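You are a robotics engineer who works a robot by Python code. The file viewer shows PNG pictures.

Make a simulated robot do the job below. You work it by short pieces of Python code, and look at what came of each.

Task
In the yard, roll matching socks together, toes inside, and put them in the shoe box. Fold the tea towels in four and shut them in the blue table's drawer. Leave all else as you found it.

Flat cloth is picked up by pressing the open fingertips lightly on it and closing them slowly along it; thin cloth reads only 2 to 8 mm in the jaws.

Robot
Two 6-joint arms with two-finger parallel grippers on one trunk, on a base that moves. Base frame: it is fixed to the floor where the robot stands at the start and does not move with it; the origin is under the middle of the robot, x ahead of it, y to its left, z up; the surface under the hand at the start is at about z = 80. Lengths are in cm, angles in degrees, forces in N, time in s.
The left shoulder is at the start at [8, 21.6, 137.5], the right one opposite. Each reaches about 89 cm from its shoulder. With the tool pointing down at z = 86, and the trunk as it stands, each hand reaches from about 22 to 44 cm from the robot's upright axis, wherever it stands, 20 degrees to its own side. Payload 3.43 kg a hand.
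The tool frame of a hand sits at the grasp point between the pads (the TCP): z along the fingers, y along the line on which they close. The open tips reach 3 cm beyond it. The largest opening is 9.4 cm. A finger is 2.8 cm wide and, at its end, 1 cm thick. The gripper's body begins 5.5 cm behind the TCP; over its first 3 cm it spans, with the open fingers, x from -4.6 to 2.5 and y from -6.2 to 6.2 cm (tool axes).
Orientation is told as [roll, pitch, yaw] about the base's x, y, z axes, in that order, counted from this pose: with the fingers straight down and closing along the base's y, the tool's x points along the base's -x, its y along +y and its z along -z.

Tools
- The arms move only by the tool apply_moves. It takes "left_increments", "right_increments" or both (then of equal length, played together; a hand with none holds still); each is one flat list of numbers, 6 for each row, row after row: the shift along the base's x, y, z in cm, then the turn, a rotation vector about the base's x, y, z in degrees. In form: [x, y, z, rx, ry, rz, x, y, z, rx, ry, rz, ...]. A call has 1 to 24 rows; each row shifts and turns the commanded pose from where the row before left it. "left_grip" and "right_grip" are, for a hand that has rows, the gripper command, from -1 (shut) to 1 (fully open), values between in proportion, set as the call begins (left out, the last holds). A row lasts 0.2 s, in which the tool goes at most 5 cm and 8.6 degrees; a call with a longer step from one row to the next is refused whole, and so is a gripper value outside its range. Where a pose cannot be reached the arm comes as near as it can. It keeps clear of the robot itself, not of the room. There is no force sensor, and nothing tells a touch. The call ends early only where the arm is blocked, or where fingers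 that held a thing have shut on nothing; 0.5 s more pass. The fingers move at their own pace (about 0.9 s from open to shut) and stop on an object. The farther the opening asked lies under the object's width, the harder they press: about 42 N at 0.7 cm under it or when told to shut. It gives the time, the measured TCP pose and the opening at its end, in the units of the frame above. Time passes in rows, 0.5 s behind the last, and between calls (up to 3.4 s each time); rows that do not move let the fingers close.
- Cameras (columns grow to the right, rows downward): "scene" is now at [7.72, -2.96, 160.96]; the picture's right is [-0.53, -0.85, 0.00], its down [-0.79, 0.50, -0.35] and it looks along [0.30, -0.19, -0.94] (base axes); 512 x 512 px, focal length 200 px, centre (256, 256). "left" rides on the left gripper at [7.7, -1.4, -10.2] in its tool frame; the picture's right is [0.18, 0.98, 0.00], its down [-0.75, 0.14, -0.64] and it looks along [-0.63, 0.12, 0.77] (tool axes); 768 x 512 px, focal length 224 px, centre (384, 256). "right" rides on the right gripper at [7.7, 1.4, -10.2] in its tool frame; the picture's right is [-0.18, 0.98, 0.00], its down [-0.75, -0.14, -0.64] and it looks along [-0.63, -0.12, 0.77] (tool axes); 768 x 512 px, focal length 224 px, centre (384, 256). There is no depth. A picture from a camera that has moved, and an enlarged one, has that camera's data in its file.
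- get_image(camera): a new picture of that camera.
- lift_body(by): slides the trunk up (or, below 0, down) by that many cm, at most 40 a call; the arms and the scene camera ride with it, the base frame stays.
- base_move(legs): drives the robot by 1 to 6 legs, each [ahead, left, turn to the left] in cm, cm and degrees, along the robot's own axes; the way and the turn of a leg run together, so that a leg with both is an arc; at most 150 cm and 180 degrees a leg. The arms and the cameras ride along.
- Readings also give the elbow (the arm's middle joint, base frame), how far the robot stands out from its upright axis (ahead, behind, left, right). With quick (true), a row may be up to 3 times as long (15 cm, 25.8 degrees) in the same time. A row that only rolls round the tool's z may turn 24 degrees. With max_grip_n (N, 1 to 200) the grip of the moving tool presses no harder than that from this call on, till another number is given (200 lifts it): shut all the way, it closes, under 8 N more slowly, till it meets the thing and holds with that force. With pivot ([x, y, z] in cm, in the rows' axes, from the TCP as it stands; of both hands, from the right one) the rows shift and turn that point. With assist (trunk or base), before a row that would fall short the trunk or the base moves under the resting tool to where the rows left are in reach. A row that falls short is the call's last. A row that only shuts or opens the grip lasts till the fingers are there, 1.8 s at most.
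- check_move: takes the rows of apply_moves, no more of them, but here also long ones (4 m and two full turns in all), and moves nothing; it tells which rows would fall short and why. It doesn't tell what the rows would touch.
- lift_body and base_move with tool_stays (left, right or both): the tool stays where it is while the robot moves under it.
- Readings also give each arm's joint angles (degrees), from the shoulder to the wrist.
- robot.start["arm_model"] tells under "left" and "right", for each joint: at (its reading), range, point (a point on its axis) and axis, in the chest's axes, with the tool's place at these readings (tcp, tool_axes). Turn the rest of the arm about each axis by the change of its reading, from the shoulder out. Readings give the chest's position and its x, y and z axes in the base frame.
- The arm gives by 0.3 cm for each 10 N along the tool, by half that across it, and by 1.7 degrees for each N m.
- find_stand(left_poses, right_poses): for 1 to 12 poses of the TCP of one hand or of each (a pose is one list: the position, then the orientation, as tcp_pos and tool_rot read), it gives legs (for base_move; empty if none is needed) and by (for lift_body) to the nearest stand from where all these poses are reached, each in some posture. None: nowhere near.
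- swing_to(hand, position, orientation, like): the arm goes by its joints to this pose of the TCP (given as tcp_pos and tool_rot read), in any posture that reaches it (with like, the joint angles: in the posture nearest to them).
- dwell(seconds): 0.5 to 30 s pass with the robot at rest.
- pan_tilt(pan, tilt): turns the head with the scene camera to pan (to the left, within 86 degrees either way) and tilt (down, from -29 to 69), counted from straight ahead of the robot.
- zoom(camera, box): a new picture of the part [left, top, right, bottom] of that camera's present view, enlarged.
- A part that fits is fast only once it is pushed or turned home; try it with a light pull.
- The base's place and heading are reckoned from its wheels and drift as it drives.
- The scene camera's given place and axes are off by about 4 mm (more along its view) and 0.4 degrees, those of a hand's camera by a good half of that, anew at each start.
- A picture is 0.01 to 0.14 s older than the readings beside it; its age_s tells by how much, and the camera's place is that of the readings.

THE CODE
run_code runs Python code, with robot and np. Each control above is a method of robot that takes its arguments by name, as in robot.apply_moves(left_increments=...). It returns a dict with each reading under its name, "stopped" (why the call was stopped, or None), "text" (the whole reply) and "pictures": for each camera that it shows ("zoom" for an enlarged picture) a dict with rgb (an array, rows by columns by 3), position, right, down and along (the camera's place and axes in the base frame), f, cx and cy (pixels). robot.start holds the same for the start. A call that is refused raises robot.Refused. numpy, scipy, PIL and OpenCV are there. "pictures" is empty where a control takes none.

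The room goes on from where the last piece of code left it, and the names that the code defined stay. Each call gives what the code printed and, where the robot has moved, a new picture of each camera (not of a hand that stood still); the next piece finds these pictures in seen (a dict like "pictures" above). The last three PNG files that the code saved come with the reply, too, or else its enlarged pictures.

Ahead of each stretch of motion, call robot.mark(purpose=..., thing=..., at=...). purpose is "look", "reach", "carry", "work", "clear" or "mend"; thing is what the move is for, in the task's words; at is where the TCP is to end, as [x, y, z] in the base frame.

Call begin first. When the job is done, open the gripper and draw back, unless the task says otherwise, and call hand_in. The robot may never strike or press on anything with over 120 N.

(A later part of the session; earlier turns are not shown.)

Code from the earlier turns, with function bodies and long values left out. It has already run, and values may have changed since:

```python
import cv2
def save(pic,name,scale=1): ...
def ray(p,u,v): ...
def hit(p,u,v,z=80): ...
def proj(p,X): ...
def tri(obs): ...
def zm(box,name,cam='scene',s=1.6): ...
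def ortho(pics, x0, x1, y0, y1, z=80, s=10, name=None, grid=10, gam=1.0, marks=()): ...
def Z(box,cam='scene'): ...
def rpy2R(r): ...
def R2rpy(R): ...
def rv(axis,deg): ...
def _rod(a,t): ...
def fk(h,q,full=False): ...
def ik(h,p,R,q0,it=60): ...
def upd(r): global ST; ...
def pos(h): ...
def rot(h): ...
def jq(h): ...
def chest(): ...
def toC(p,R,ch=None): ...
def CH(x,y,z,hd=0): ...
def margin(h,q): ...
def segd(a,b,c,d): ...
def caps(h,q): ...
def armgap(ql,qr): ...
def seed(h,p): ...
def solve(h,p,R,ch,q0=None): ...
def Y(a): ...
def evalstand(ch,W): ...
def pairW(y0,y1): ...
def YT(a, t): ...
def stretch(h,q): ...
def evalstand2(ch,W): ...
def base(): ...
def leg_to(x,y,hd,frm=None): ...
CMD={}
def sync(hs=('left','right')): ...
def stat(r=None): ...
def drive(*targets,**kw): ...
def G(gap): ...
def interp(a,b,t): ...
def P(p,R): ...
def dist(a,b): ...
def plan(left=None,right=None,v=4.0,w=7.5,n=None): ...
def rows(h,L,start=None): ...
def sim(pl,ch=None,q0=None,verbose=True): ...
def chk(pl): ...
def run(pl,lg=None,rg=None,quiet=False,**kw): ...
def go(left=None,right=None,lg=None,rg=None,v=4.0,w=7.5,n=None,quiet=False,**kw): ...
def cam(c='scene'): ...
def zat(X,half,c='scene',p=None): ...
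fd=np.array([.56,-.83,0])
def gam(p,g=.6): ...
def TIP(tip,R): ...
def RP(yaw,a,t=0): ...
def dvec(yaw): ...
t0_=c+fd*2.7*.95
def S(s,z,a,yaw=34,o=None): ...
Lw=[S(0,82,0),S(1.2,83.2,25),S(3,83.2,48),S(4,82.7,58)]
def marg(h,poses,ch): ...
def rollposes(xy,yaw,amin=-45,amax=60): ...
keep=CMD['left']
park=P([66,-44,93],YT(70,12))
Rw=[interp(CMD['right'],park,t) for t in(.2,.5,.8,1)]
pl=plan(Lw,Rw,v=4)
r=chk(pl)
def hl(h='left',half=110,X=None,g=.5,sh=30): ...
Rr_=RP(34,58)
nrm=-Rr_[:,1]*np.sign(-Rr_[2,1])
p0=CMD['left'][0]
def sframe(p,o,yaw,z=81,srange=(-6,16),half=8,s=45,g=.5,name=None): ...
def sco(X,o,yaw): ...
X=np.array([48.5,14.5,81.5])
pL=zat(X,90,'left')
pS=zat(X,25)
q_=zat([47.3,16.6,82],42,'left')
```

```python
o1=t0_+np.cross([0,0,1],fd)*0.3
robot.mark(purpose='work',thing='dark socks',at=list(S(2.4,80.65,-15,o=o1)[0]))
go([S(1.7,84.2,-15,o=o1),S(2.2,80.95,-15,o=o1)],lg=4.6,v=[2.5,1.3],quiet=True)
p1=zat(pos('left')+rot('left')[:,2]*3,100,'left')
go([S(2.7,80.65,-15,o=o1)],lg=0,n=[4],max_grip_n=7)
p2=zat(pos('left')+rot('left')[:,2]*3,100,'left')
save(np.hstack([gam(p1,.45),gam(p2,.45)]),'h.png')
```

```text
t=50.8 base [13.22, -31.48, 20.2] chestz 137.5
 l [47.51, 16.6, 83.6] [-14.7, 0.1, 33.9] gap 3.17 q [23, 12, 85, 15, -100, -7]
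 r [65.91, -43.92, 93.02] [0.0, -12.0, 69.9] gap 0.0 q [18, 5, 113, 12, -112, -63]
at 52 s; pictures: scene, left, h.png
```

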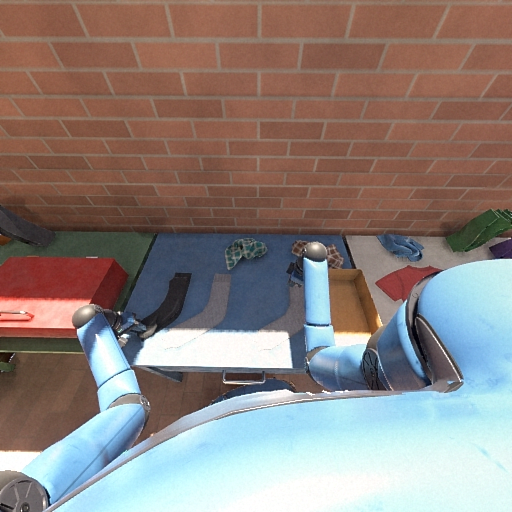

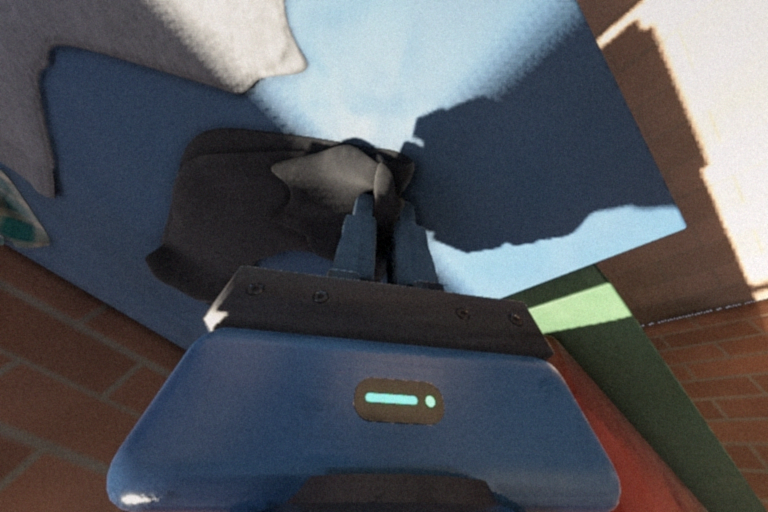

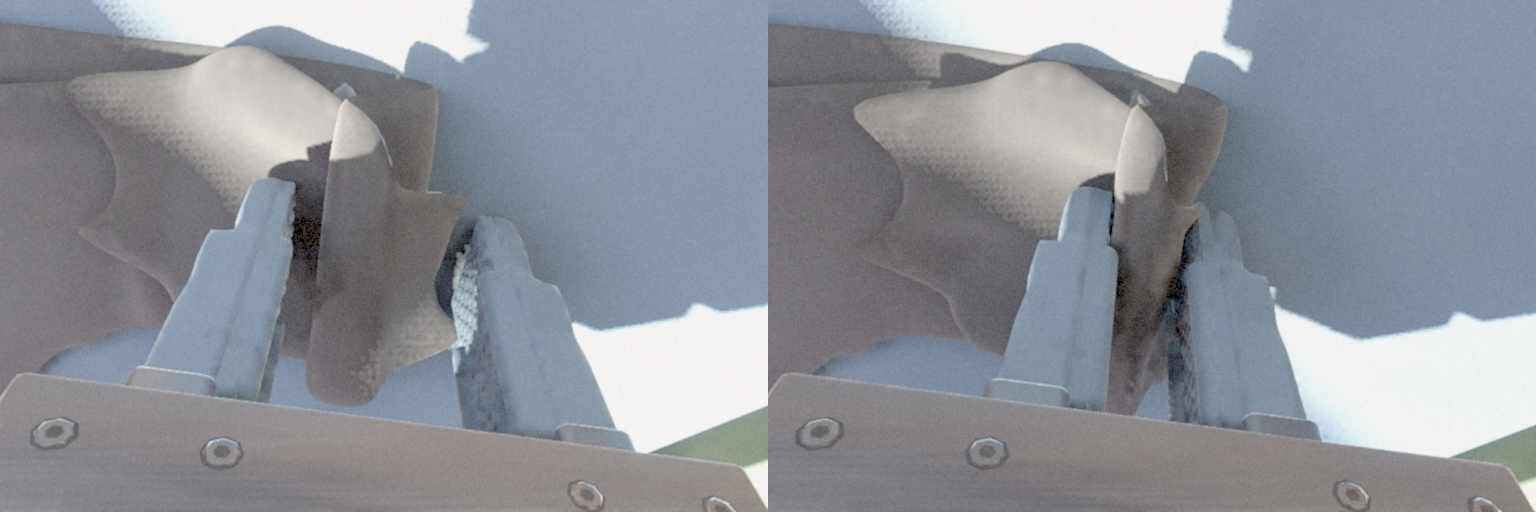

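```python
def rd():
    r=robot.get_image(camera='scene');upd(r);stat();return r
r=rd();print([k for k in r])
p2=zat(pos('left')+rot('left')[:,2]*3,100,'left');save(gam(p2,.45),'h.png')
```

```text
t=50.8 base [13.22, -31.48, 20.2] chestz 137.5
 l [47.51, 16.6, 83.6] [-14.7, 0.1, 33.9] gap 3.17 q [23, 12, 85, 15, -100, -7]
 r [65.91, -43.92, 93.02] [0.0, -12.0, 69.9] gap 0.0 q [18, 5, 113, 12, -112, -63]
['stopped', 'text', 'taken', 'pictures']
at 52 s; pictures: h.png
```

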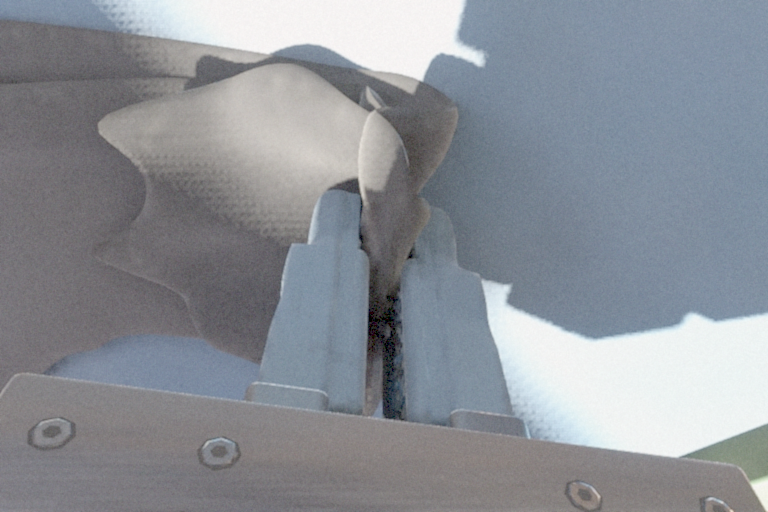

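```python
pl=plan([S(2.9,82,0,o=o1),S(4,83,25,o=o1),S(5.6,83.2,48,o=o1),S(6.4,82.8,60,o=o1)],v=3)
robot.mark(purpose='work',thing='dark socks',at=list(pl['left'][-1][0]))
sim(pl);run(pl,max_grip_n=10)
hl();
```

```text
sim rows 12 {'left': 'err 0.0 margin 9 step 10 q [ -15   25   49  -52 -106   28]'} armgap 30.0
t=55.3 base [13.22, -31.48, 20.2] chestz 137.5
 l [51.56, 10.71, 84.27] [60.2, -0.1, 33.8] gap 0.66 q [-15, 25, 50, -52, -106, 28]
 r [65.94, -43.91, 93.02] [0.0, -12.0, 69.9] gap 0.0 q [18, 5, 113, 12, -112, -63]
at 55 s; pictures: scene, left, h.png
```

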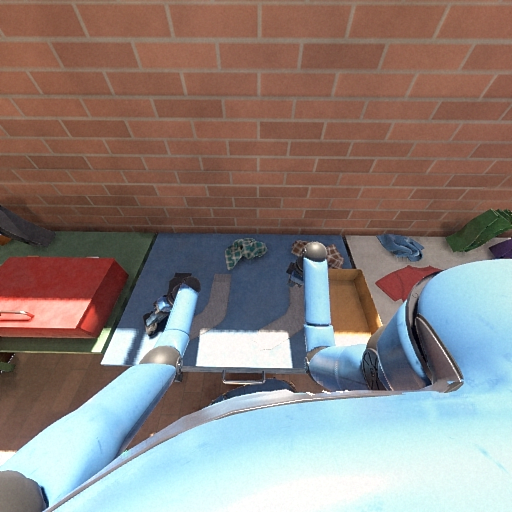

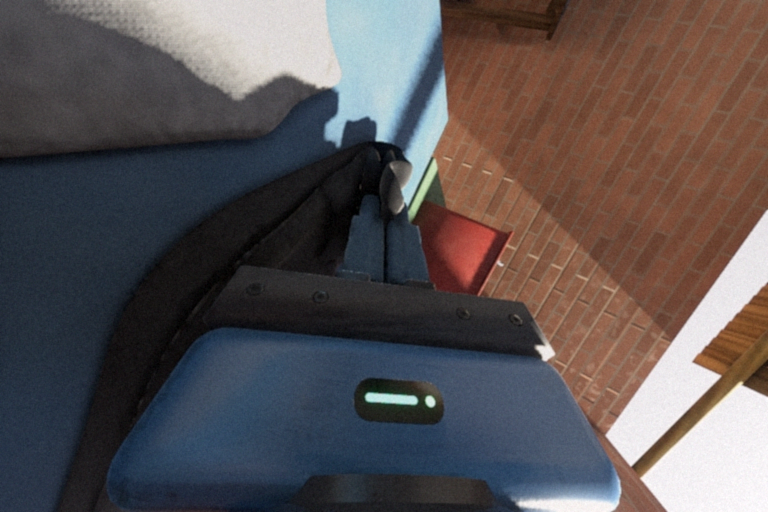

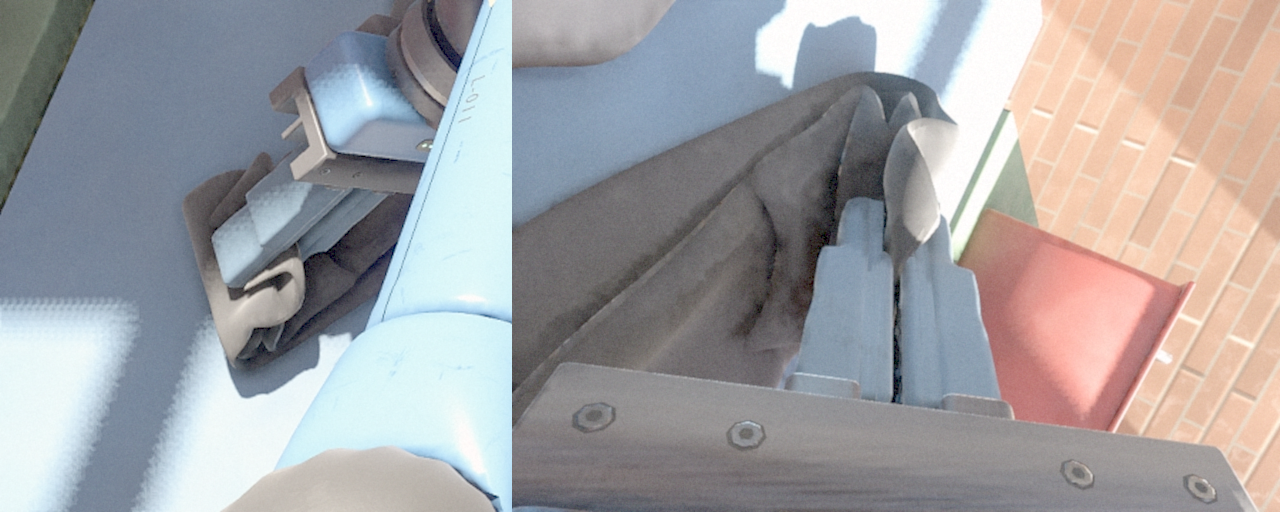

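```python
def release(s,o,yaw=34,gap=2.6,fw=.8,back=None,h='left',g0=.7,a0=60,z0=82.8,zup=87.5):
    R_=CMD[h][1];nrm=R_[:,1]*np.sign(R_[2,1]);d=dvec(yaw)
    kw={('lg' if h=='left' else 'rg'):gap}
    go(**{h:[(CMD[h][0]+d*fw+nrm*(gap-g0)*.4,R_)]},n=[2],quiet=True,**kw)
    go(**{h:[S(s+4.5,z0+1.6,a0-2,yaw,o),S(s+4.2,zup,35,yaw,o),S(s+.5 if back is None else back,zup,5,yaw,o)]},v=2.5)
def look(o,yaw,s,z=81,h='left',sr=None,half=90):
    X=np.array([o[0],o[1],z+.5])+dvec(yaw)*s
    pL=zat(X,half,h);pS=zat(X,25);sr=(int(s)-9,int(s)+11) if sr is None else sr
    a=np.vstack([sframe(pL,o,yaw,z,sr,s=30),sframe(pS,o,yaw,z,sr,s=30)])
    q_=gam(zat(X,55,h),.45);q_=cv2.resize(np.rot90(q_,2),(720,480));qs=cv2.resize(gam(zat(X,16),.45),(480,480))
    b=np.vstack([q_,np.hstack([qs,np.zeros((480,240,3),np.uint8)])])
    save(np.hstack([a,b]),'o1.png');print('cams',sco(pL['position'],o,yaw),sco(pS['position'],o,yaw));return pL,pS
release(6.4,o1,back=7.5)
look(o1,34,7,81.5);
```

```text
t=59.1 base [13.22, -31.48, 20.2] chestz 137.5
 l [50.79, 11.75, 90.4] [4.9, 0.0, 33.8] gap 2.57 q [6, 13, 97, -5, -111, 6]
 r [65.94, -43.88, 93.03] [0.0, -12.0, 69.9] gap 0.0 q [18, 5, 113, 12, -112, -63]
cams [  9.9  -7.6 100.3] [ 27.1 -46.1 163. ]
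at 59 s; pictures: scene, left, o1.png
```

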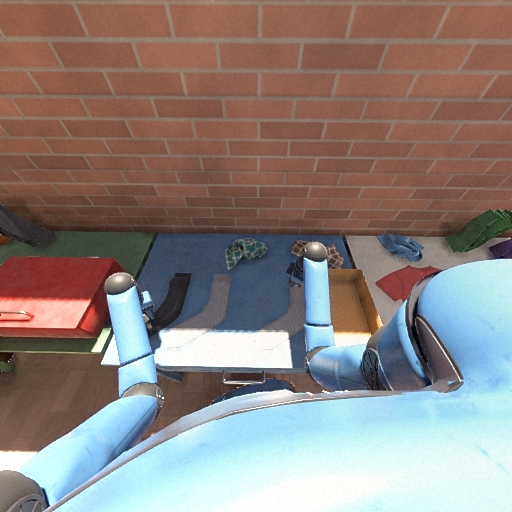

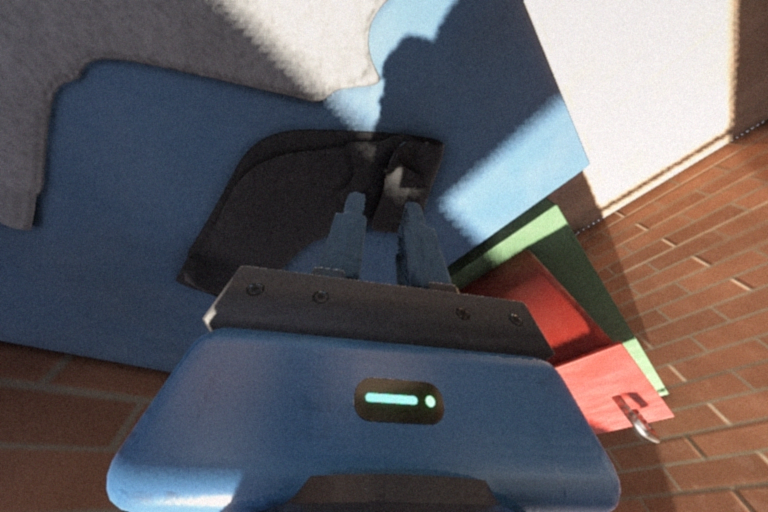

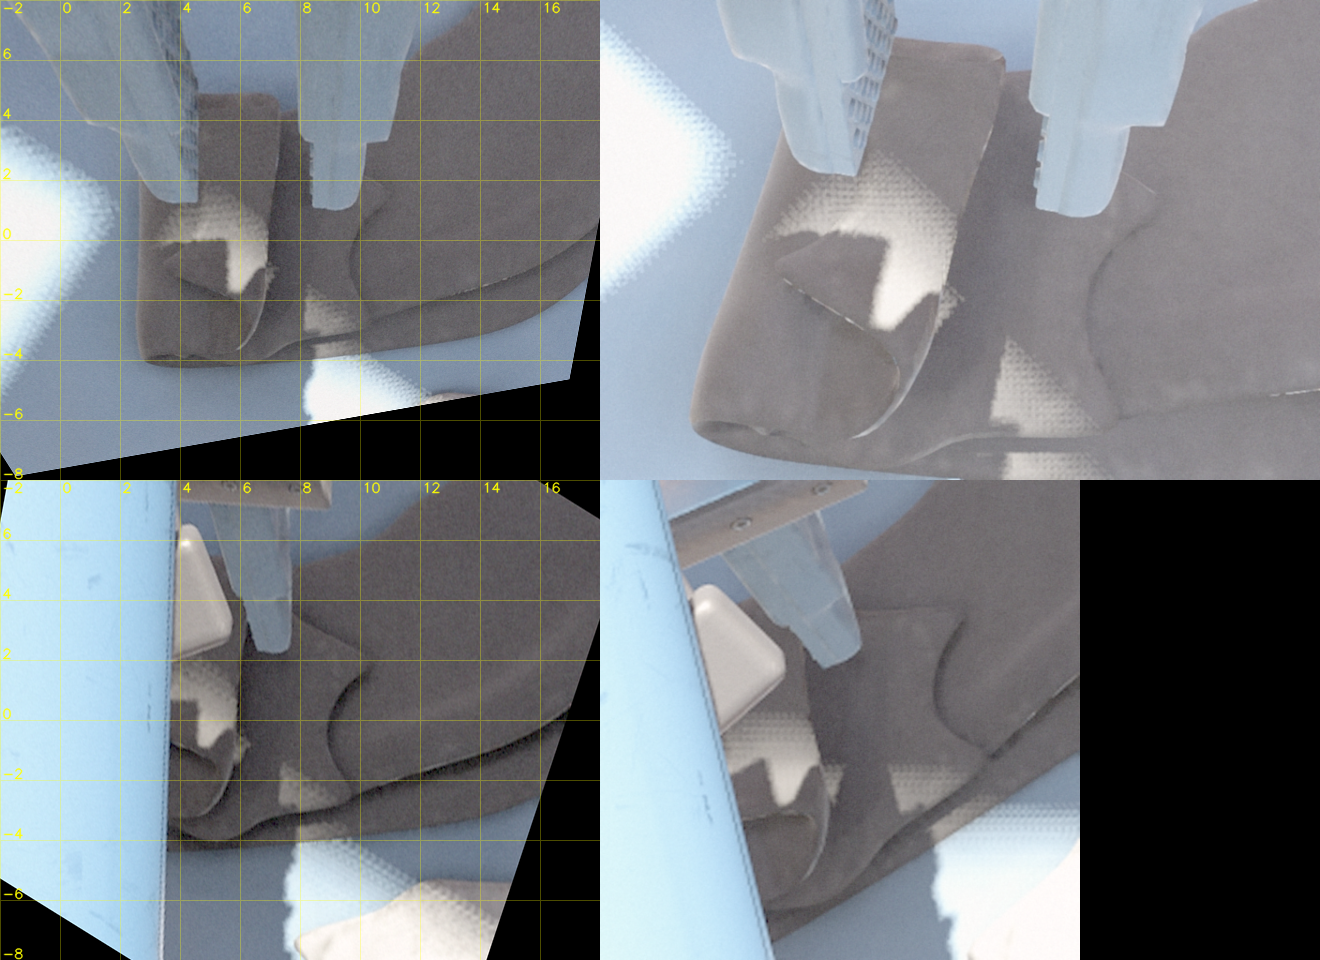

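```python
robot.mark(purpose='work',thing='dark socks',at=list(S(4.9,80.9,-35,o=o1)[0]))
go([S(3.2,84.5,-20,o=o1),S(3.95,81.02,-20,o=o1)],lg=3.9,v=[2.5,1.4],quiet=True)
p1=zat(pos('left')+rot('left')[:,2]*3,100,'left')
pl=plan([S(4.8,80.95,-33,o=o1)],n=[4]);sim(pl);run(pl,lg=0,max_grip_n=10)
p2=zat(pos('left')+rot('left')[:,2]*3,100,'left')
save(np.hstack([gam(p1,.45),gam(p2,.45)]),'h.png')
```

```text
sim rows 4 {'left': 'err 0.0 margin 15 step 3 q [  29   14   78   32 -100  -12]'} armgap 31.1
t=62.5 base [13.23, -31.48, 20.2] chestz 137.5
 l [48.08, 15.63, 83.69] [-32.7, 0.1, 34.1] gap 2.13 q [29, 14, 79, 32, -100, -11]
 r [65.89, -43.93, 93.03] [0.0, -12.0, 69.9] gap 0.0 q [18, 5, 113, 12, -112, -63]
at 63 s; pictures: scene, left, h.png
```

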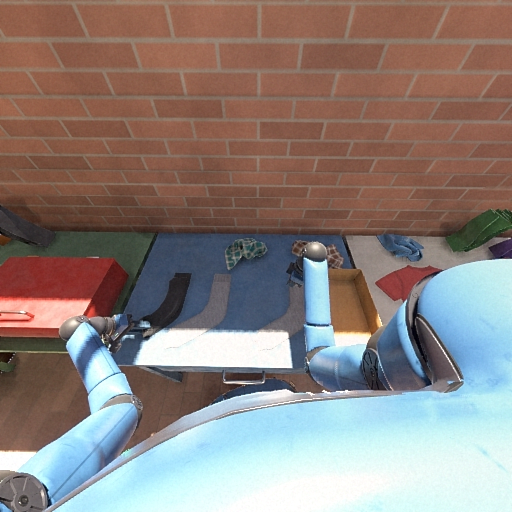

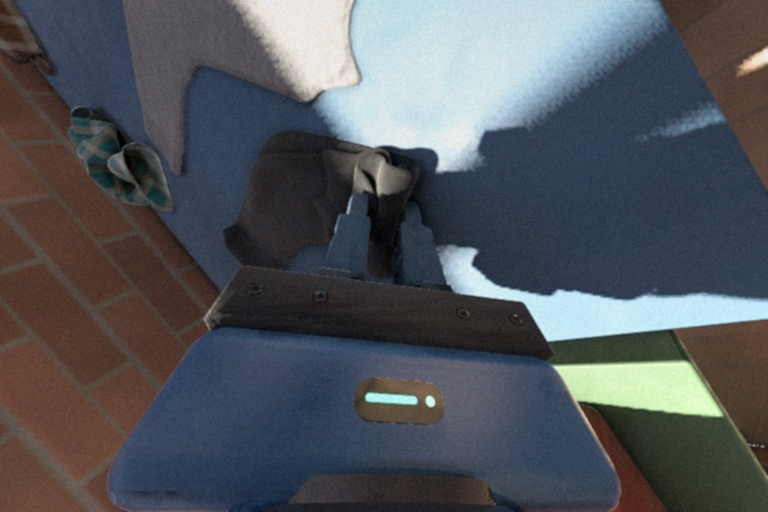

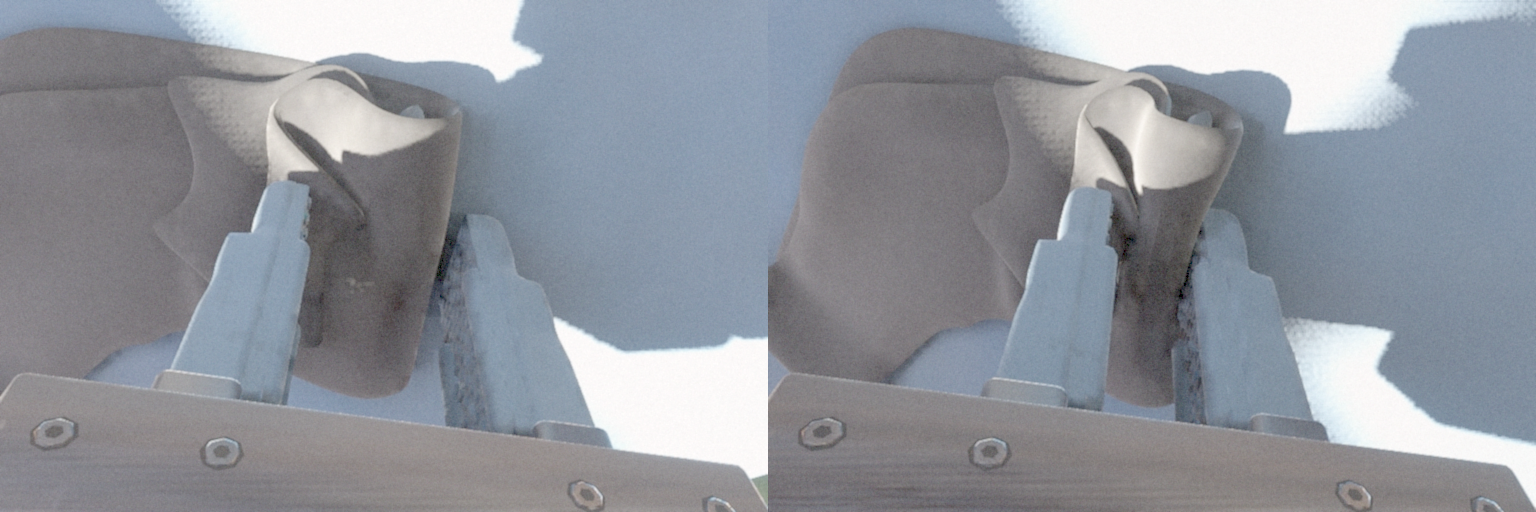

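```python
pl=plan([S(4.9,81.1,-33,o=o1),S(5.3,82.5,-15,o=o1),S(7,84.2,15,o=o1),S(9.4,84.2,42,o=o1),S(10.8,83.2,60,o=o1)],v=3,n=[3,0,0,0,0])
robot.mark(purpose='work',thing='dark socks',at=list(pl['left'][-1][0]))
sim(pl);run(pl,lg=0,max_grip_n=16)
hl();
```

```text
sim rows 17 {'left': 'err 0.0 margin 7 step 13 q [ -19   31   41  -49 -107   34]'} armgap 27.9
t=66.5 base [13.23, -31.48, 20.2] chestz 137.5
 l [53.98, 7.0, 84.59] [60.2, -0.1, 34.1] gap 0.79 q [-19, 31, 41, -50, -107, 34]
 r [66.01, -43.93, 92.98] [0.0, -12.0, 69.9] gap 0.0 q [18, 5, 113, 12, -112, -63]
at 66 s; pictures: scene, left, h.png
```

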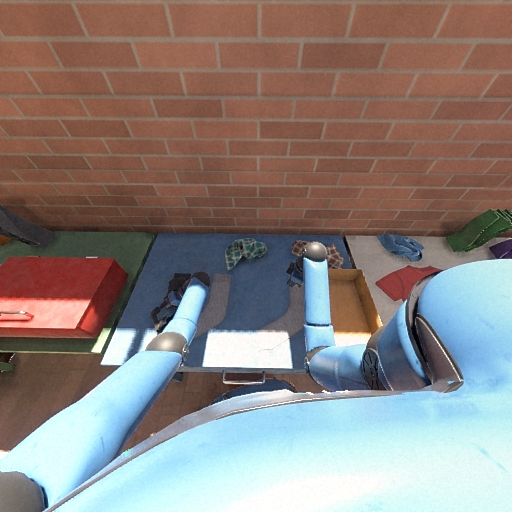

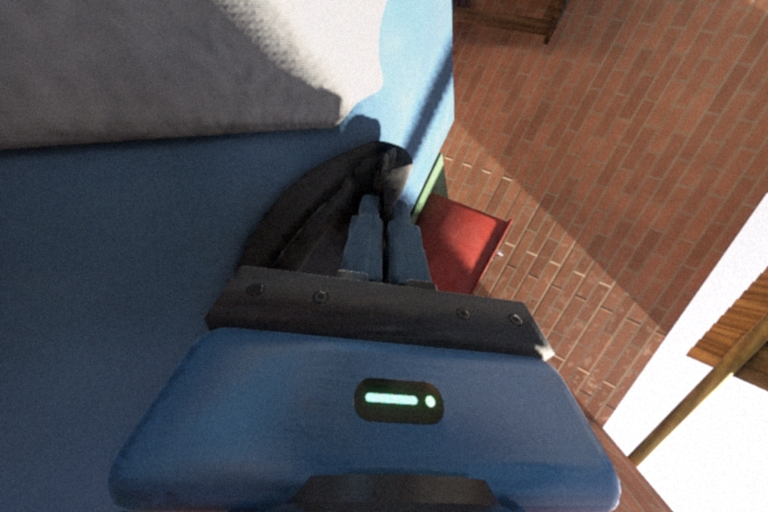

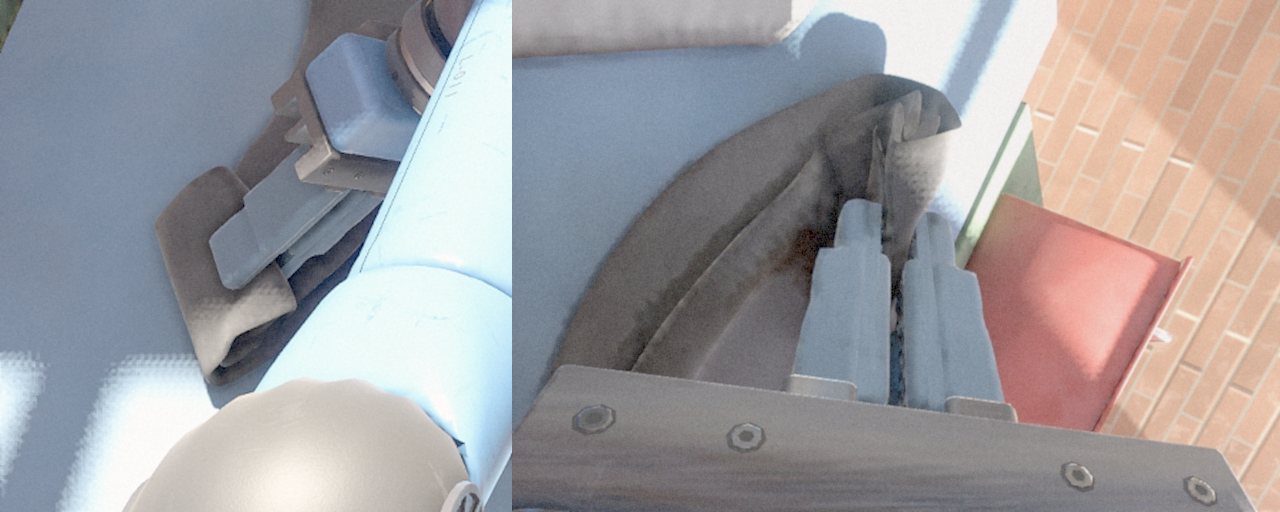

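```python
def safe(pl,minm=1.0):
    w,g,Q=sim(pl,verbose=False)
    if any(v[0]>.3 or v[1]<minm for v in w.values()) or g<1.5:
        sim(pl);r=chk(pl)
        if 'every row' not in r['text']: raise RuntimeError('not safe')
    return pl
def release(s,o,yaw=34,gap=2.6,fw=.6,back=None,h='left',g0=.8,a0=60,z0=82.8,zup=88,out=3.8,aend=5):
    R_=CMD[h][1];nrm=R_[:,1]*np.sign(R_[2,1]);d=dvec(yaw)
    kw={('lg' if h=='left' else 'rg'):gap}
    W=[(CMD[h][0]+d*fw+nrm*(gap-g0)*.35,R_),S(s+out,z0+1.7,a0-5,yaw,o),S(s+out,zup,32,yaw,o),S(s+.5 if back is None else back,zup,aend,yaw,o)]
    run(safe(plan(**{h:W},v=2.5,n=[4,0,0,0])),max_grip_n=200,**kw)
release(10.8,o1,z0=83.2,back=11)
look(o1,34,11,81.5);
```

```text
sim rows 14 {'left': 'err 0.0 margin 0 step 11 q [   1   14   97   -5 -112   11]'} armgap 25.3
check: every row is in reach
t=69.8 base [13.22, -31.48, 20.2] chestz 137.5
 l [52.77, 8.81, 90.94] [4.8, 0.0, 33.8] gap 2.6 q [1, 14, 97, -5, -112, 10]
 r [65.93, -43.88, 93.03] [0.0, -12.0, 69.9] gap 0.0 q [18, 5, 113, 12, -112, -63]
cams [ 13.5  -7.6 100.9] [ 27.1 -46.1 163. ]
at 70 s; pictures: scene, left, o1.png
```

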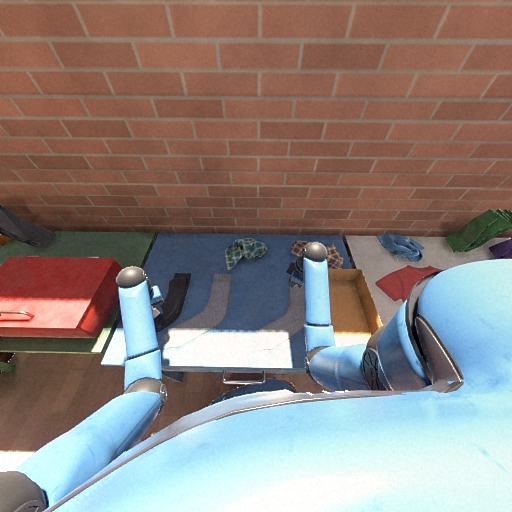

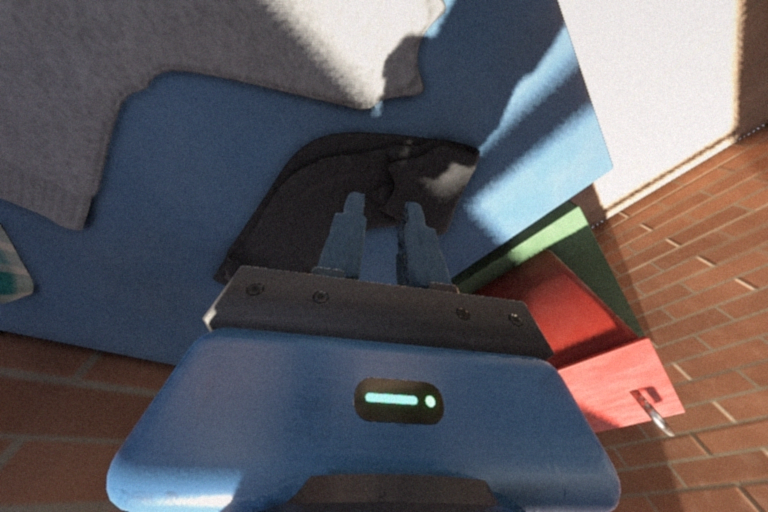

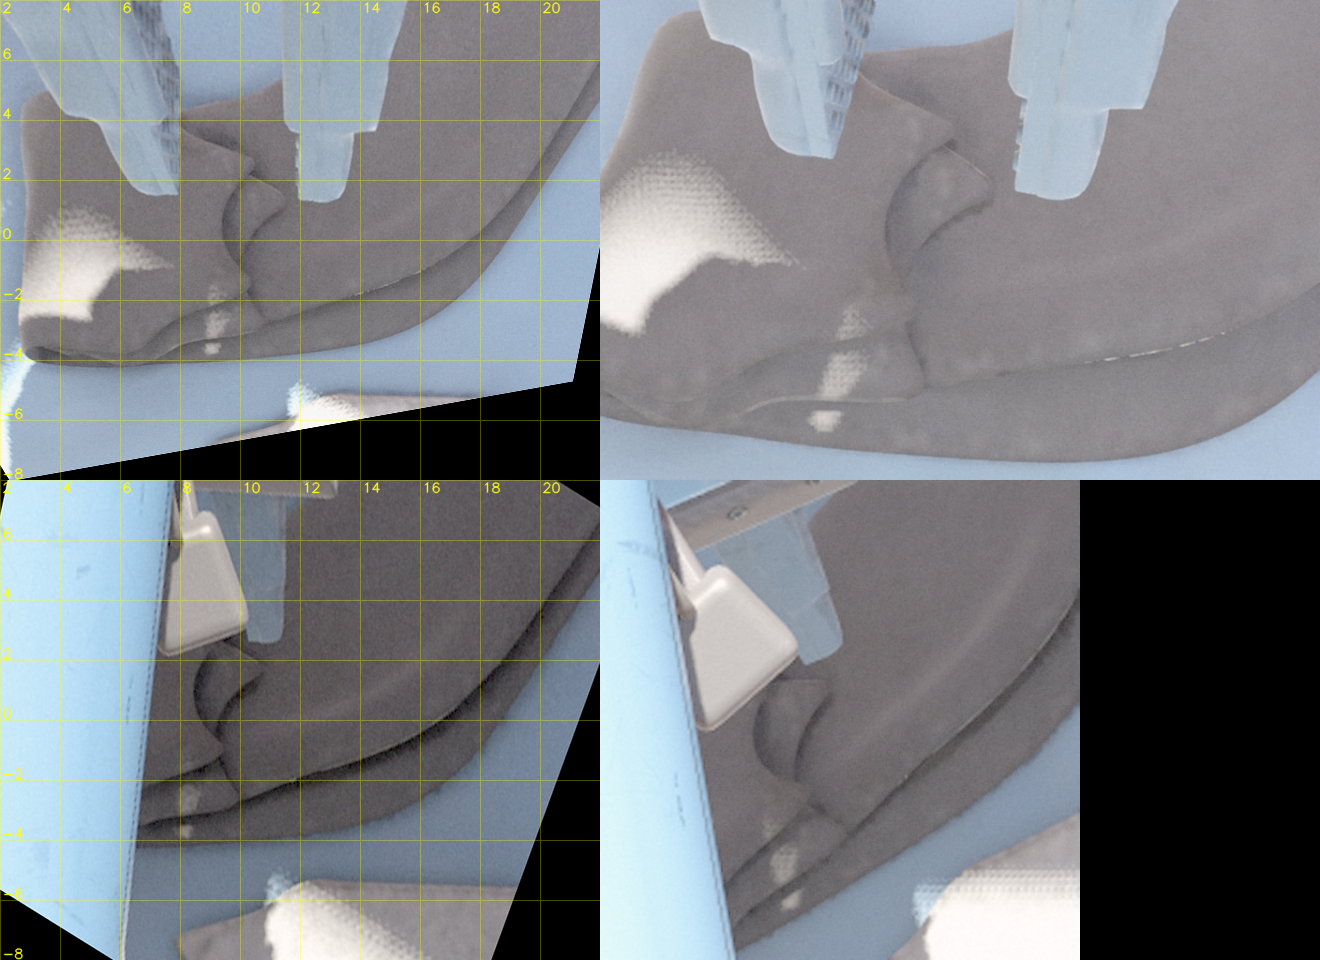

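```python
def FR(F,Rr,yaw,o):
    """pose and gap from the inner corners of the front and rear finger ends, as (s,z)"""
    F=np.array(F,float);Rr=np.array(Rr,float);m=(F+Rr)/2;d=F-Rr
    return S(m[0],m[1],np.degrees(np.arctan2(-d[1],d[0])),yaw,o),float(np.linalg.norm(d))
o2=o1
flip=[S(4.7,81.0,-33,o=o2),S(5.2,82.6,-15,o=o2),S(7.5,84.8,12,o=o2),S(11,84.8,40,o=o2),S(13,82.8,58,o=o2)]
rel=[FR((17.2,81.6),(13.7,83.7),34,o2)[0],S(15.5,87.5,15,o=o2)]
pl=plan([S(3.2,84.8,-20,o=o2),S(3.9,80.98,-20,o=o2),S(4.6,80.85,-33,o=o2)]+flip+rel,v=3);sim(pl)
robot.mark(purpose='mend',thing='dark socks',at=list(S(4.6,80.85,-33,o=o2)[0]))
go([S(3.2,84.8,-20,o=o2),S(3.85,80.98,-20,o=o2)],lg=3.9,v=[3,1.4],quiet=True)
p1=zat(pos('left')+rot('left')[:,2]*3,100,'left')
go([S(4.6,80.85,-33,o=o2)],n=[5],lg=0,max_grip_n=16)
p2=zat(pos('left')+rot('left')[:,2]*3,100,'left')
save(np.hstack([gam(p1,.45),gam(p2,.45)]),'h.png')
```

```text
sim rows 30 {'left': 'err 0.0 margin 2 step 16 q [  -9   18   89  -15 -113   18]'} armgap 26.3
t=73.3 base [13.23, -31.49, 20.2] chestz 137.5
 l [48.02, 15.74, 83.43] [-32.8, 0.1, 33.9] gap 1.14 q [29, 14, 78, 32, -100, -12]
 r [65.88, -43.96, 93.04] [0.0, -12.0, 69.8] gap 0.0 q [18, 5, 113, 12, -112, -63]
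at 74 s; pictures: scene, left, h.png
```

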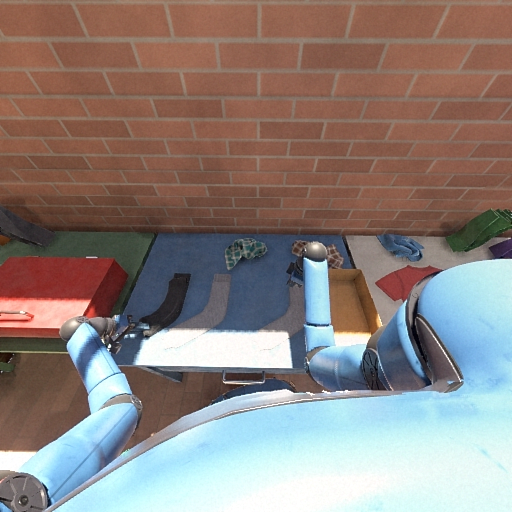

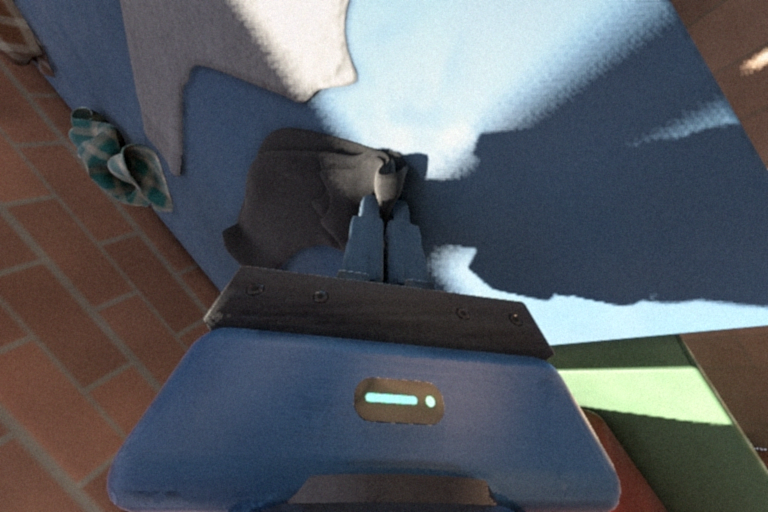

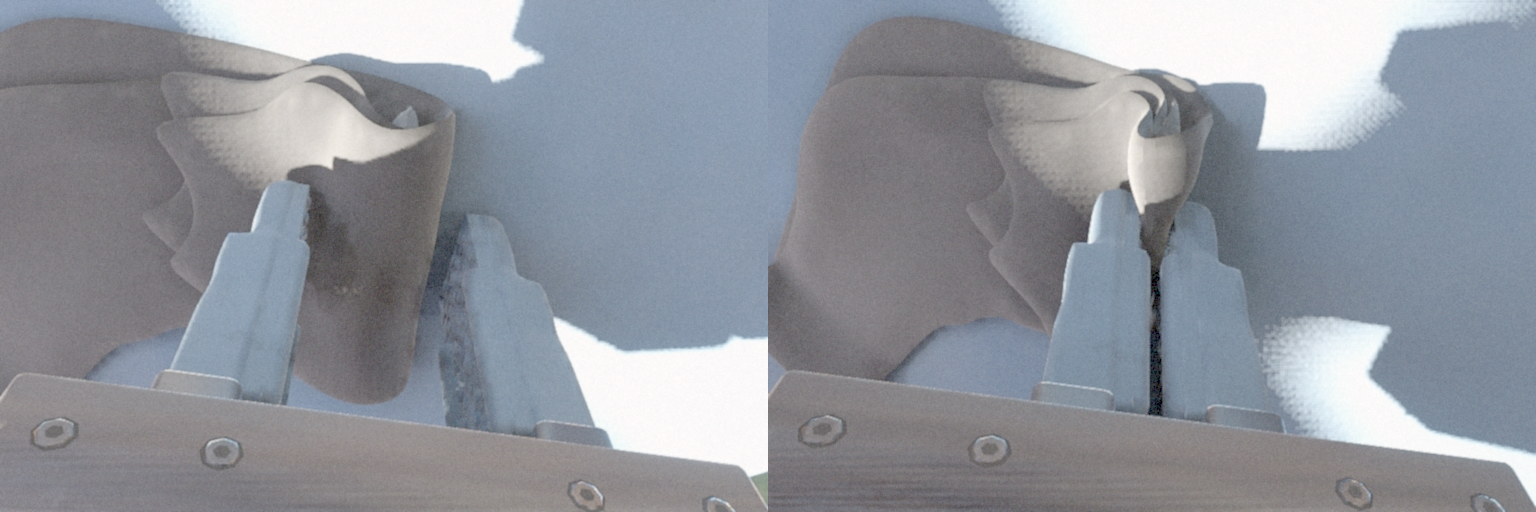

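```python
pl=plan(flip,v=3)
robot.mark(purpose='work',thing='dark socks',at=list(pl['left'][-1][0]))
run(safe(pl))
hl();
```

```text
t=77.3 base [13.22, -31.48, 20.2] chestz 137.5
 l [55.14, 5.27, 84.32] [57.9, -0.1, 34.1] gap 0.66 q [-21, 33, 37, -47, -106, 36]
 r [65.93, -43.9, 93.03] [0.0, -12.0, 69.9] gap 0.0 q [18, 5, 113, 12, -112, -63]
at 77 s; pictures: scene, left, h.png
```

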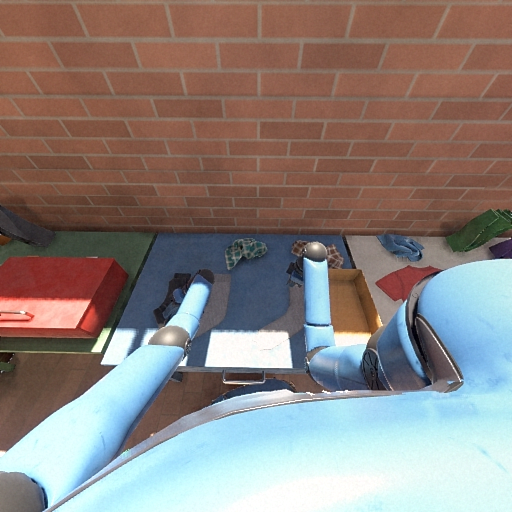

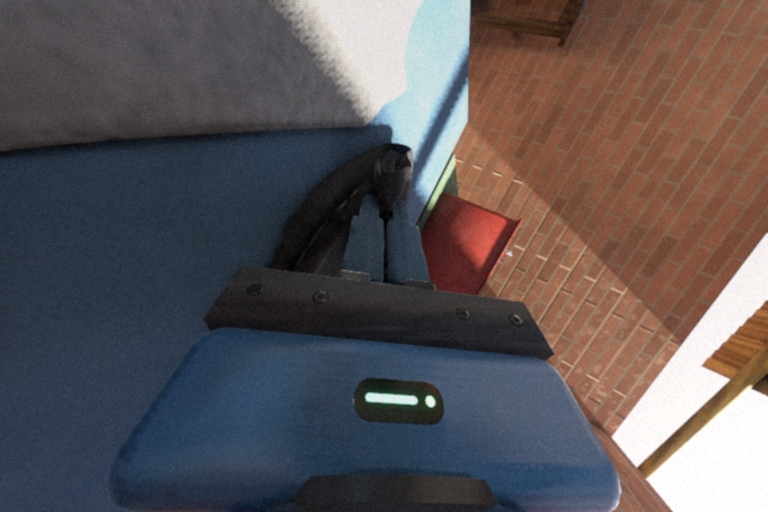

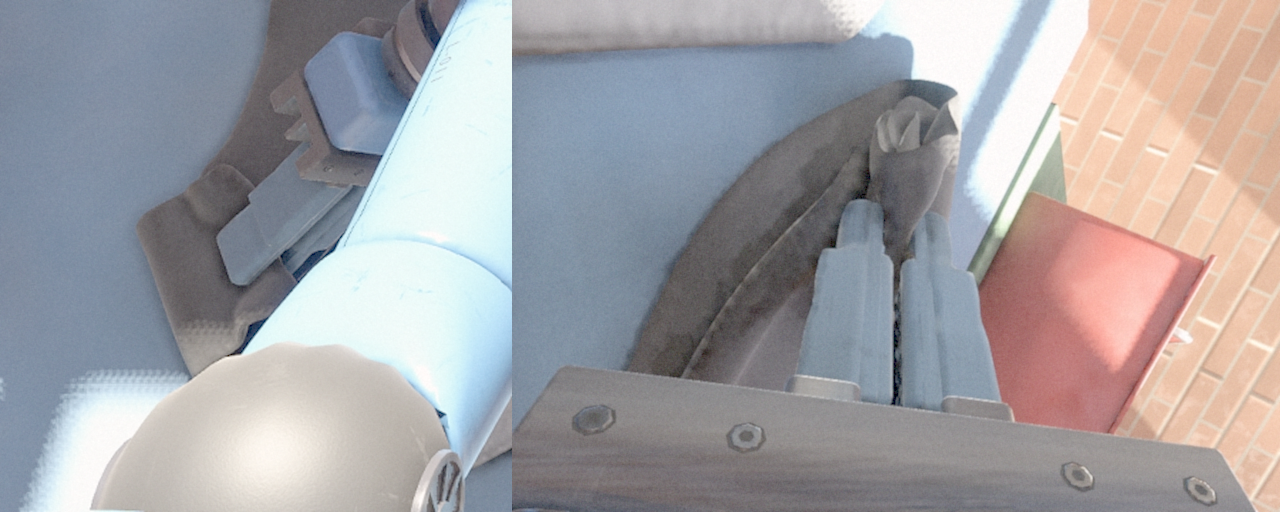

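```python
pz,g=FR((17.3,81.55),(14.0,83.5),34,o2);print(g)
mid=S(14.2,82.5,47,o=o2)
run(safe(plan([mid,pz],n=[2,2])),lg=g,max_grip_n=200,quiet=True)
run(safe(plan([S(15.4,85,20,o=o2),S(13,87.5,0,40,o2)],v=2.5)))
look(o2,34,12,81.5);
```

```text
3.833079701754193
t=80.3 base [13.22, -31.48, 20.2] chestz 137.5
 l [54.8, 8.17, 90.45] [-0.2, 0.0, 40.0] gap 3.87 q [2, 16, 93, 0, -110, 18]
 r [65.97, -43.92, 93.0] [0.0, -12.0, 69.9] gap 0.0 q [18, 5, 113, 12, -112, -63]
cams [ 15.   -6.1 100.6] [ 27.2 -46.1 163. ]
at 80 s; pictures: scene, left, o1.png
```

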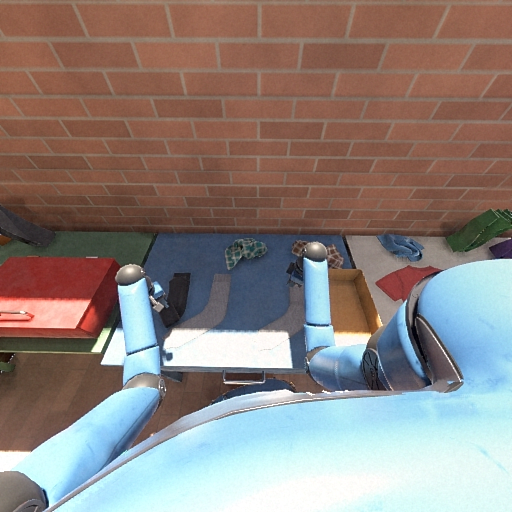

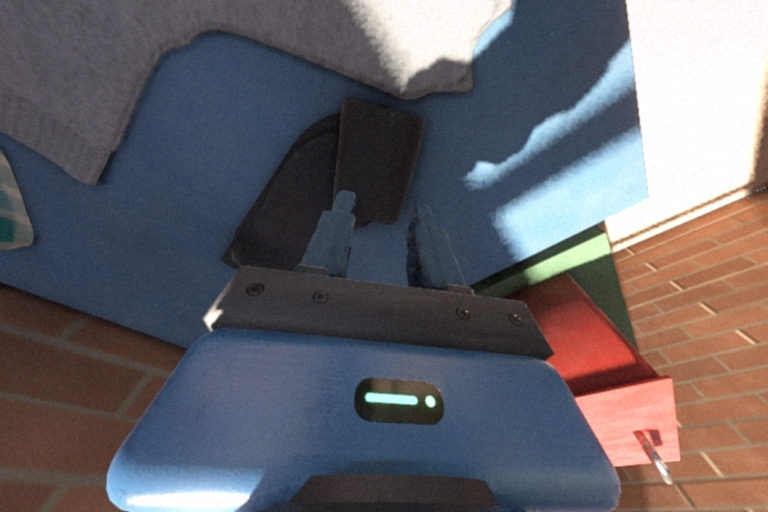

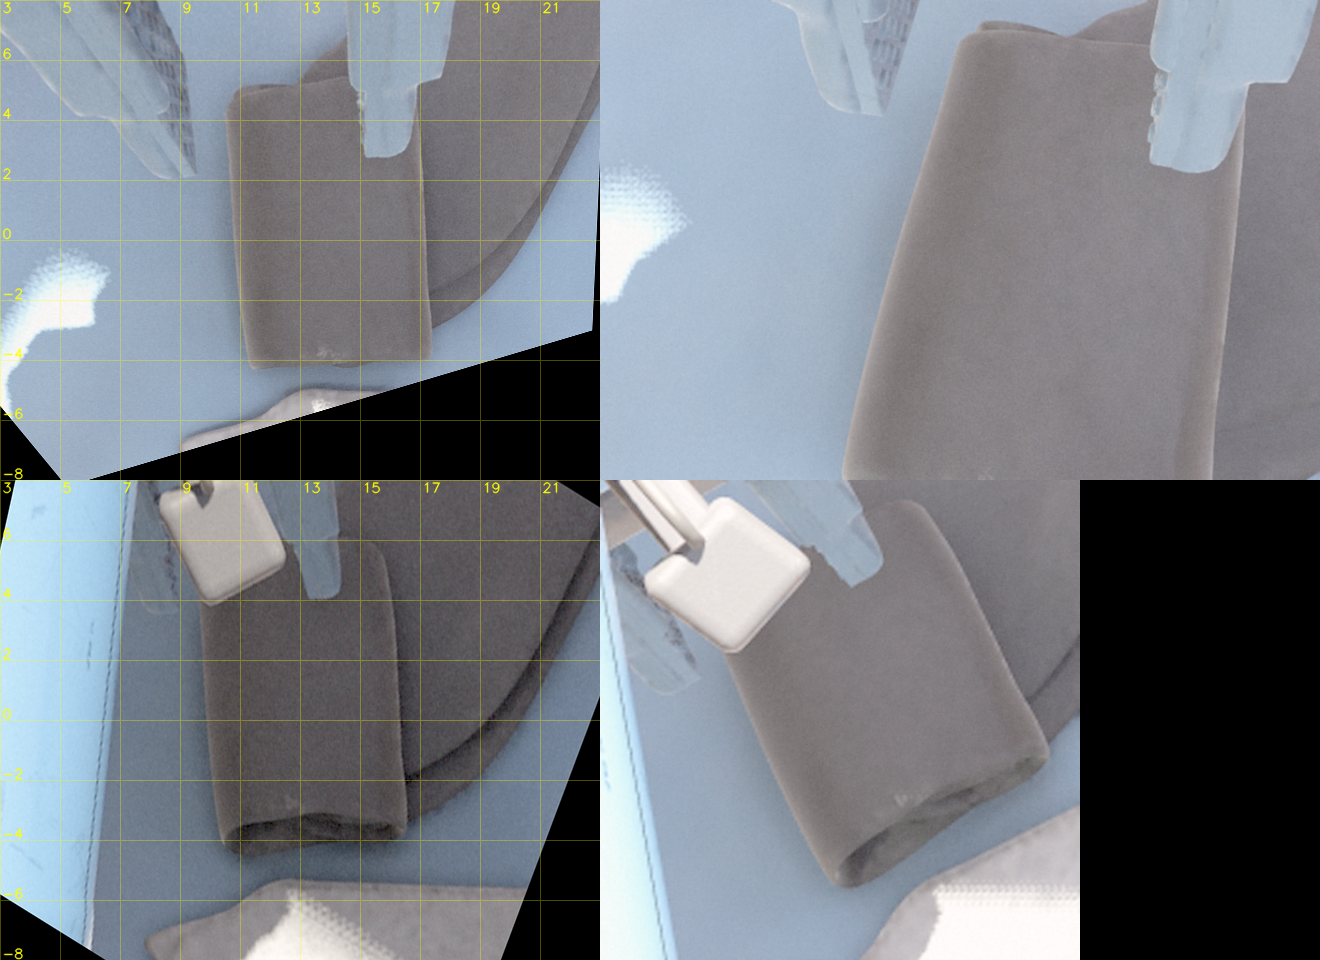

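```python
def W3(x,y,z,yaw,a): return TIP([x,y,z],RP(yaw,a))
o3=np.r_[(o2+fd*10.95+np.cross([0,0,1],fd)*.3)[:2],0]   # middle of the rear edge
print(o3)
flip=[W3(52.5,8,82.3,37,-25),W3(47,7.6,83.2,40,-15),W3(49,6.6,85.6,60,3),W3(53.2,5.3,85.4,80,20),W3(55.2,4.8,83.5,86,33)]
sim(plan([S(.3,85,-20,37,o3),S(1.0,81,-20,37,o3),S(1.8,81.15,-33,37,o3)]+flip+[W3(58,4.6,83,86,25)],v=3))
robot.mark(purpose='work',thing='dark socks',at=list(S(1.8,81.15,-33,37,o3)[0]))
go([S(.4,85,-20,37,o3),S(1.05,81.02,-20,37,o3)],lg=4.0,v=[3,1.4],quiet=True)
p1=zat(pos('left')+rot('left')[:,2]*3,100,'left')
go([S(1.85,81.12,-33,37,o3)],n=[5],lg=0,max_grip_n=16)
p2=zat(pos('left')+rot('left')[:,2]*3,100,'left')
save(np.hstack([gam(p1,.45),gam(p2,.45)]),'h.png')
```

```text
[52.8664   9.11855  0.     ]
sim rows 23 {'left': 'err 1.5 margin 0 step 19 q [  -7   37   47   -7 -109   72]'} armgap 31.0
t=83.3 base [13.23, -31.49, 20.2] chestz 137.5
 l [52.98, 9.05, 83.7] [-33.1, 0.0, 37.1] gap 2.02 q [19, 11, 82, 33, -94, 0]
 r [65.92, -43.95, 93.02] [0.0, -12.0, 69.8] gap 0.0 q [18, 5, 113, 12, -112, -63]
at 84 s; pictures: scene, left, h.png
```

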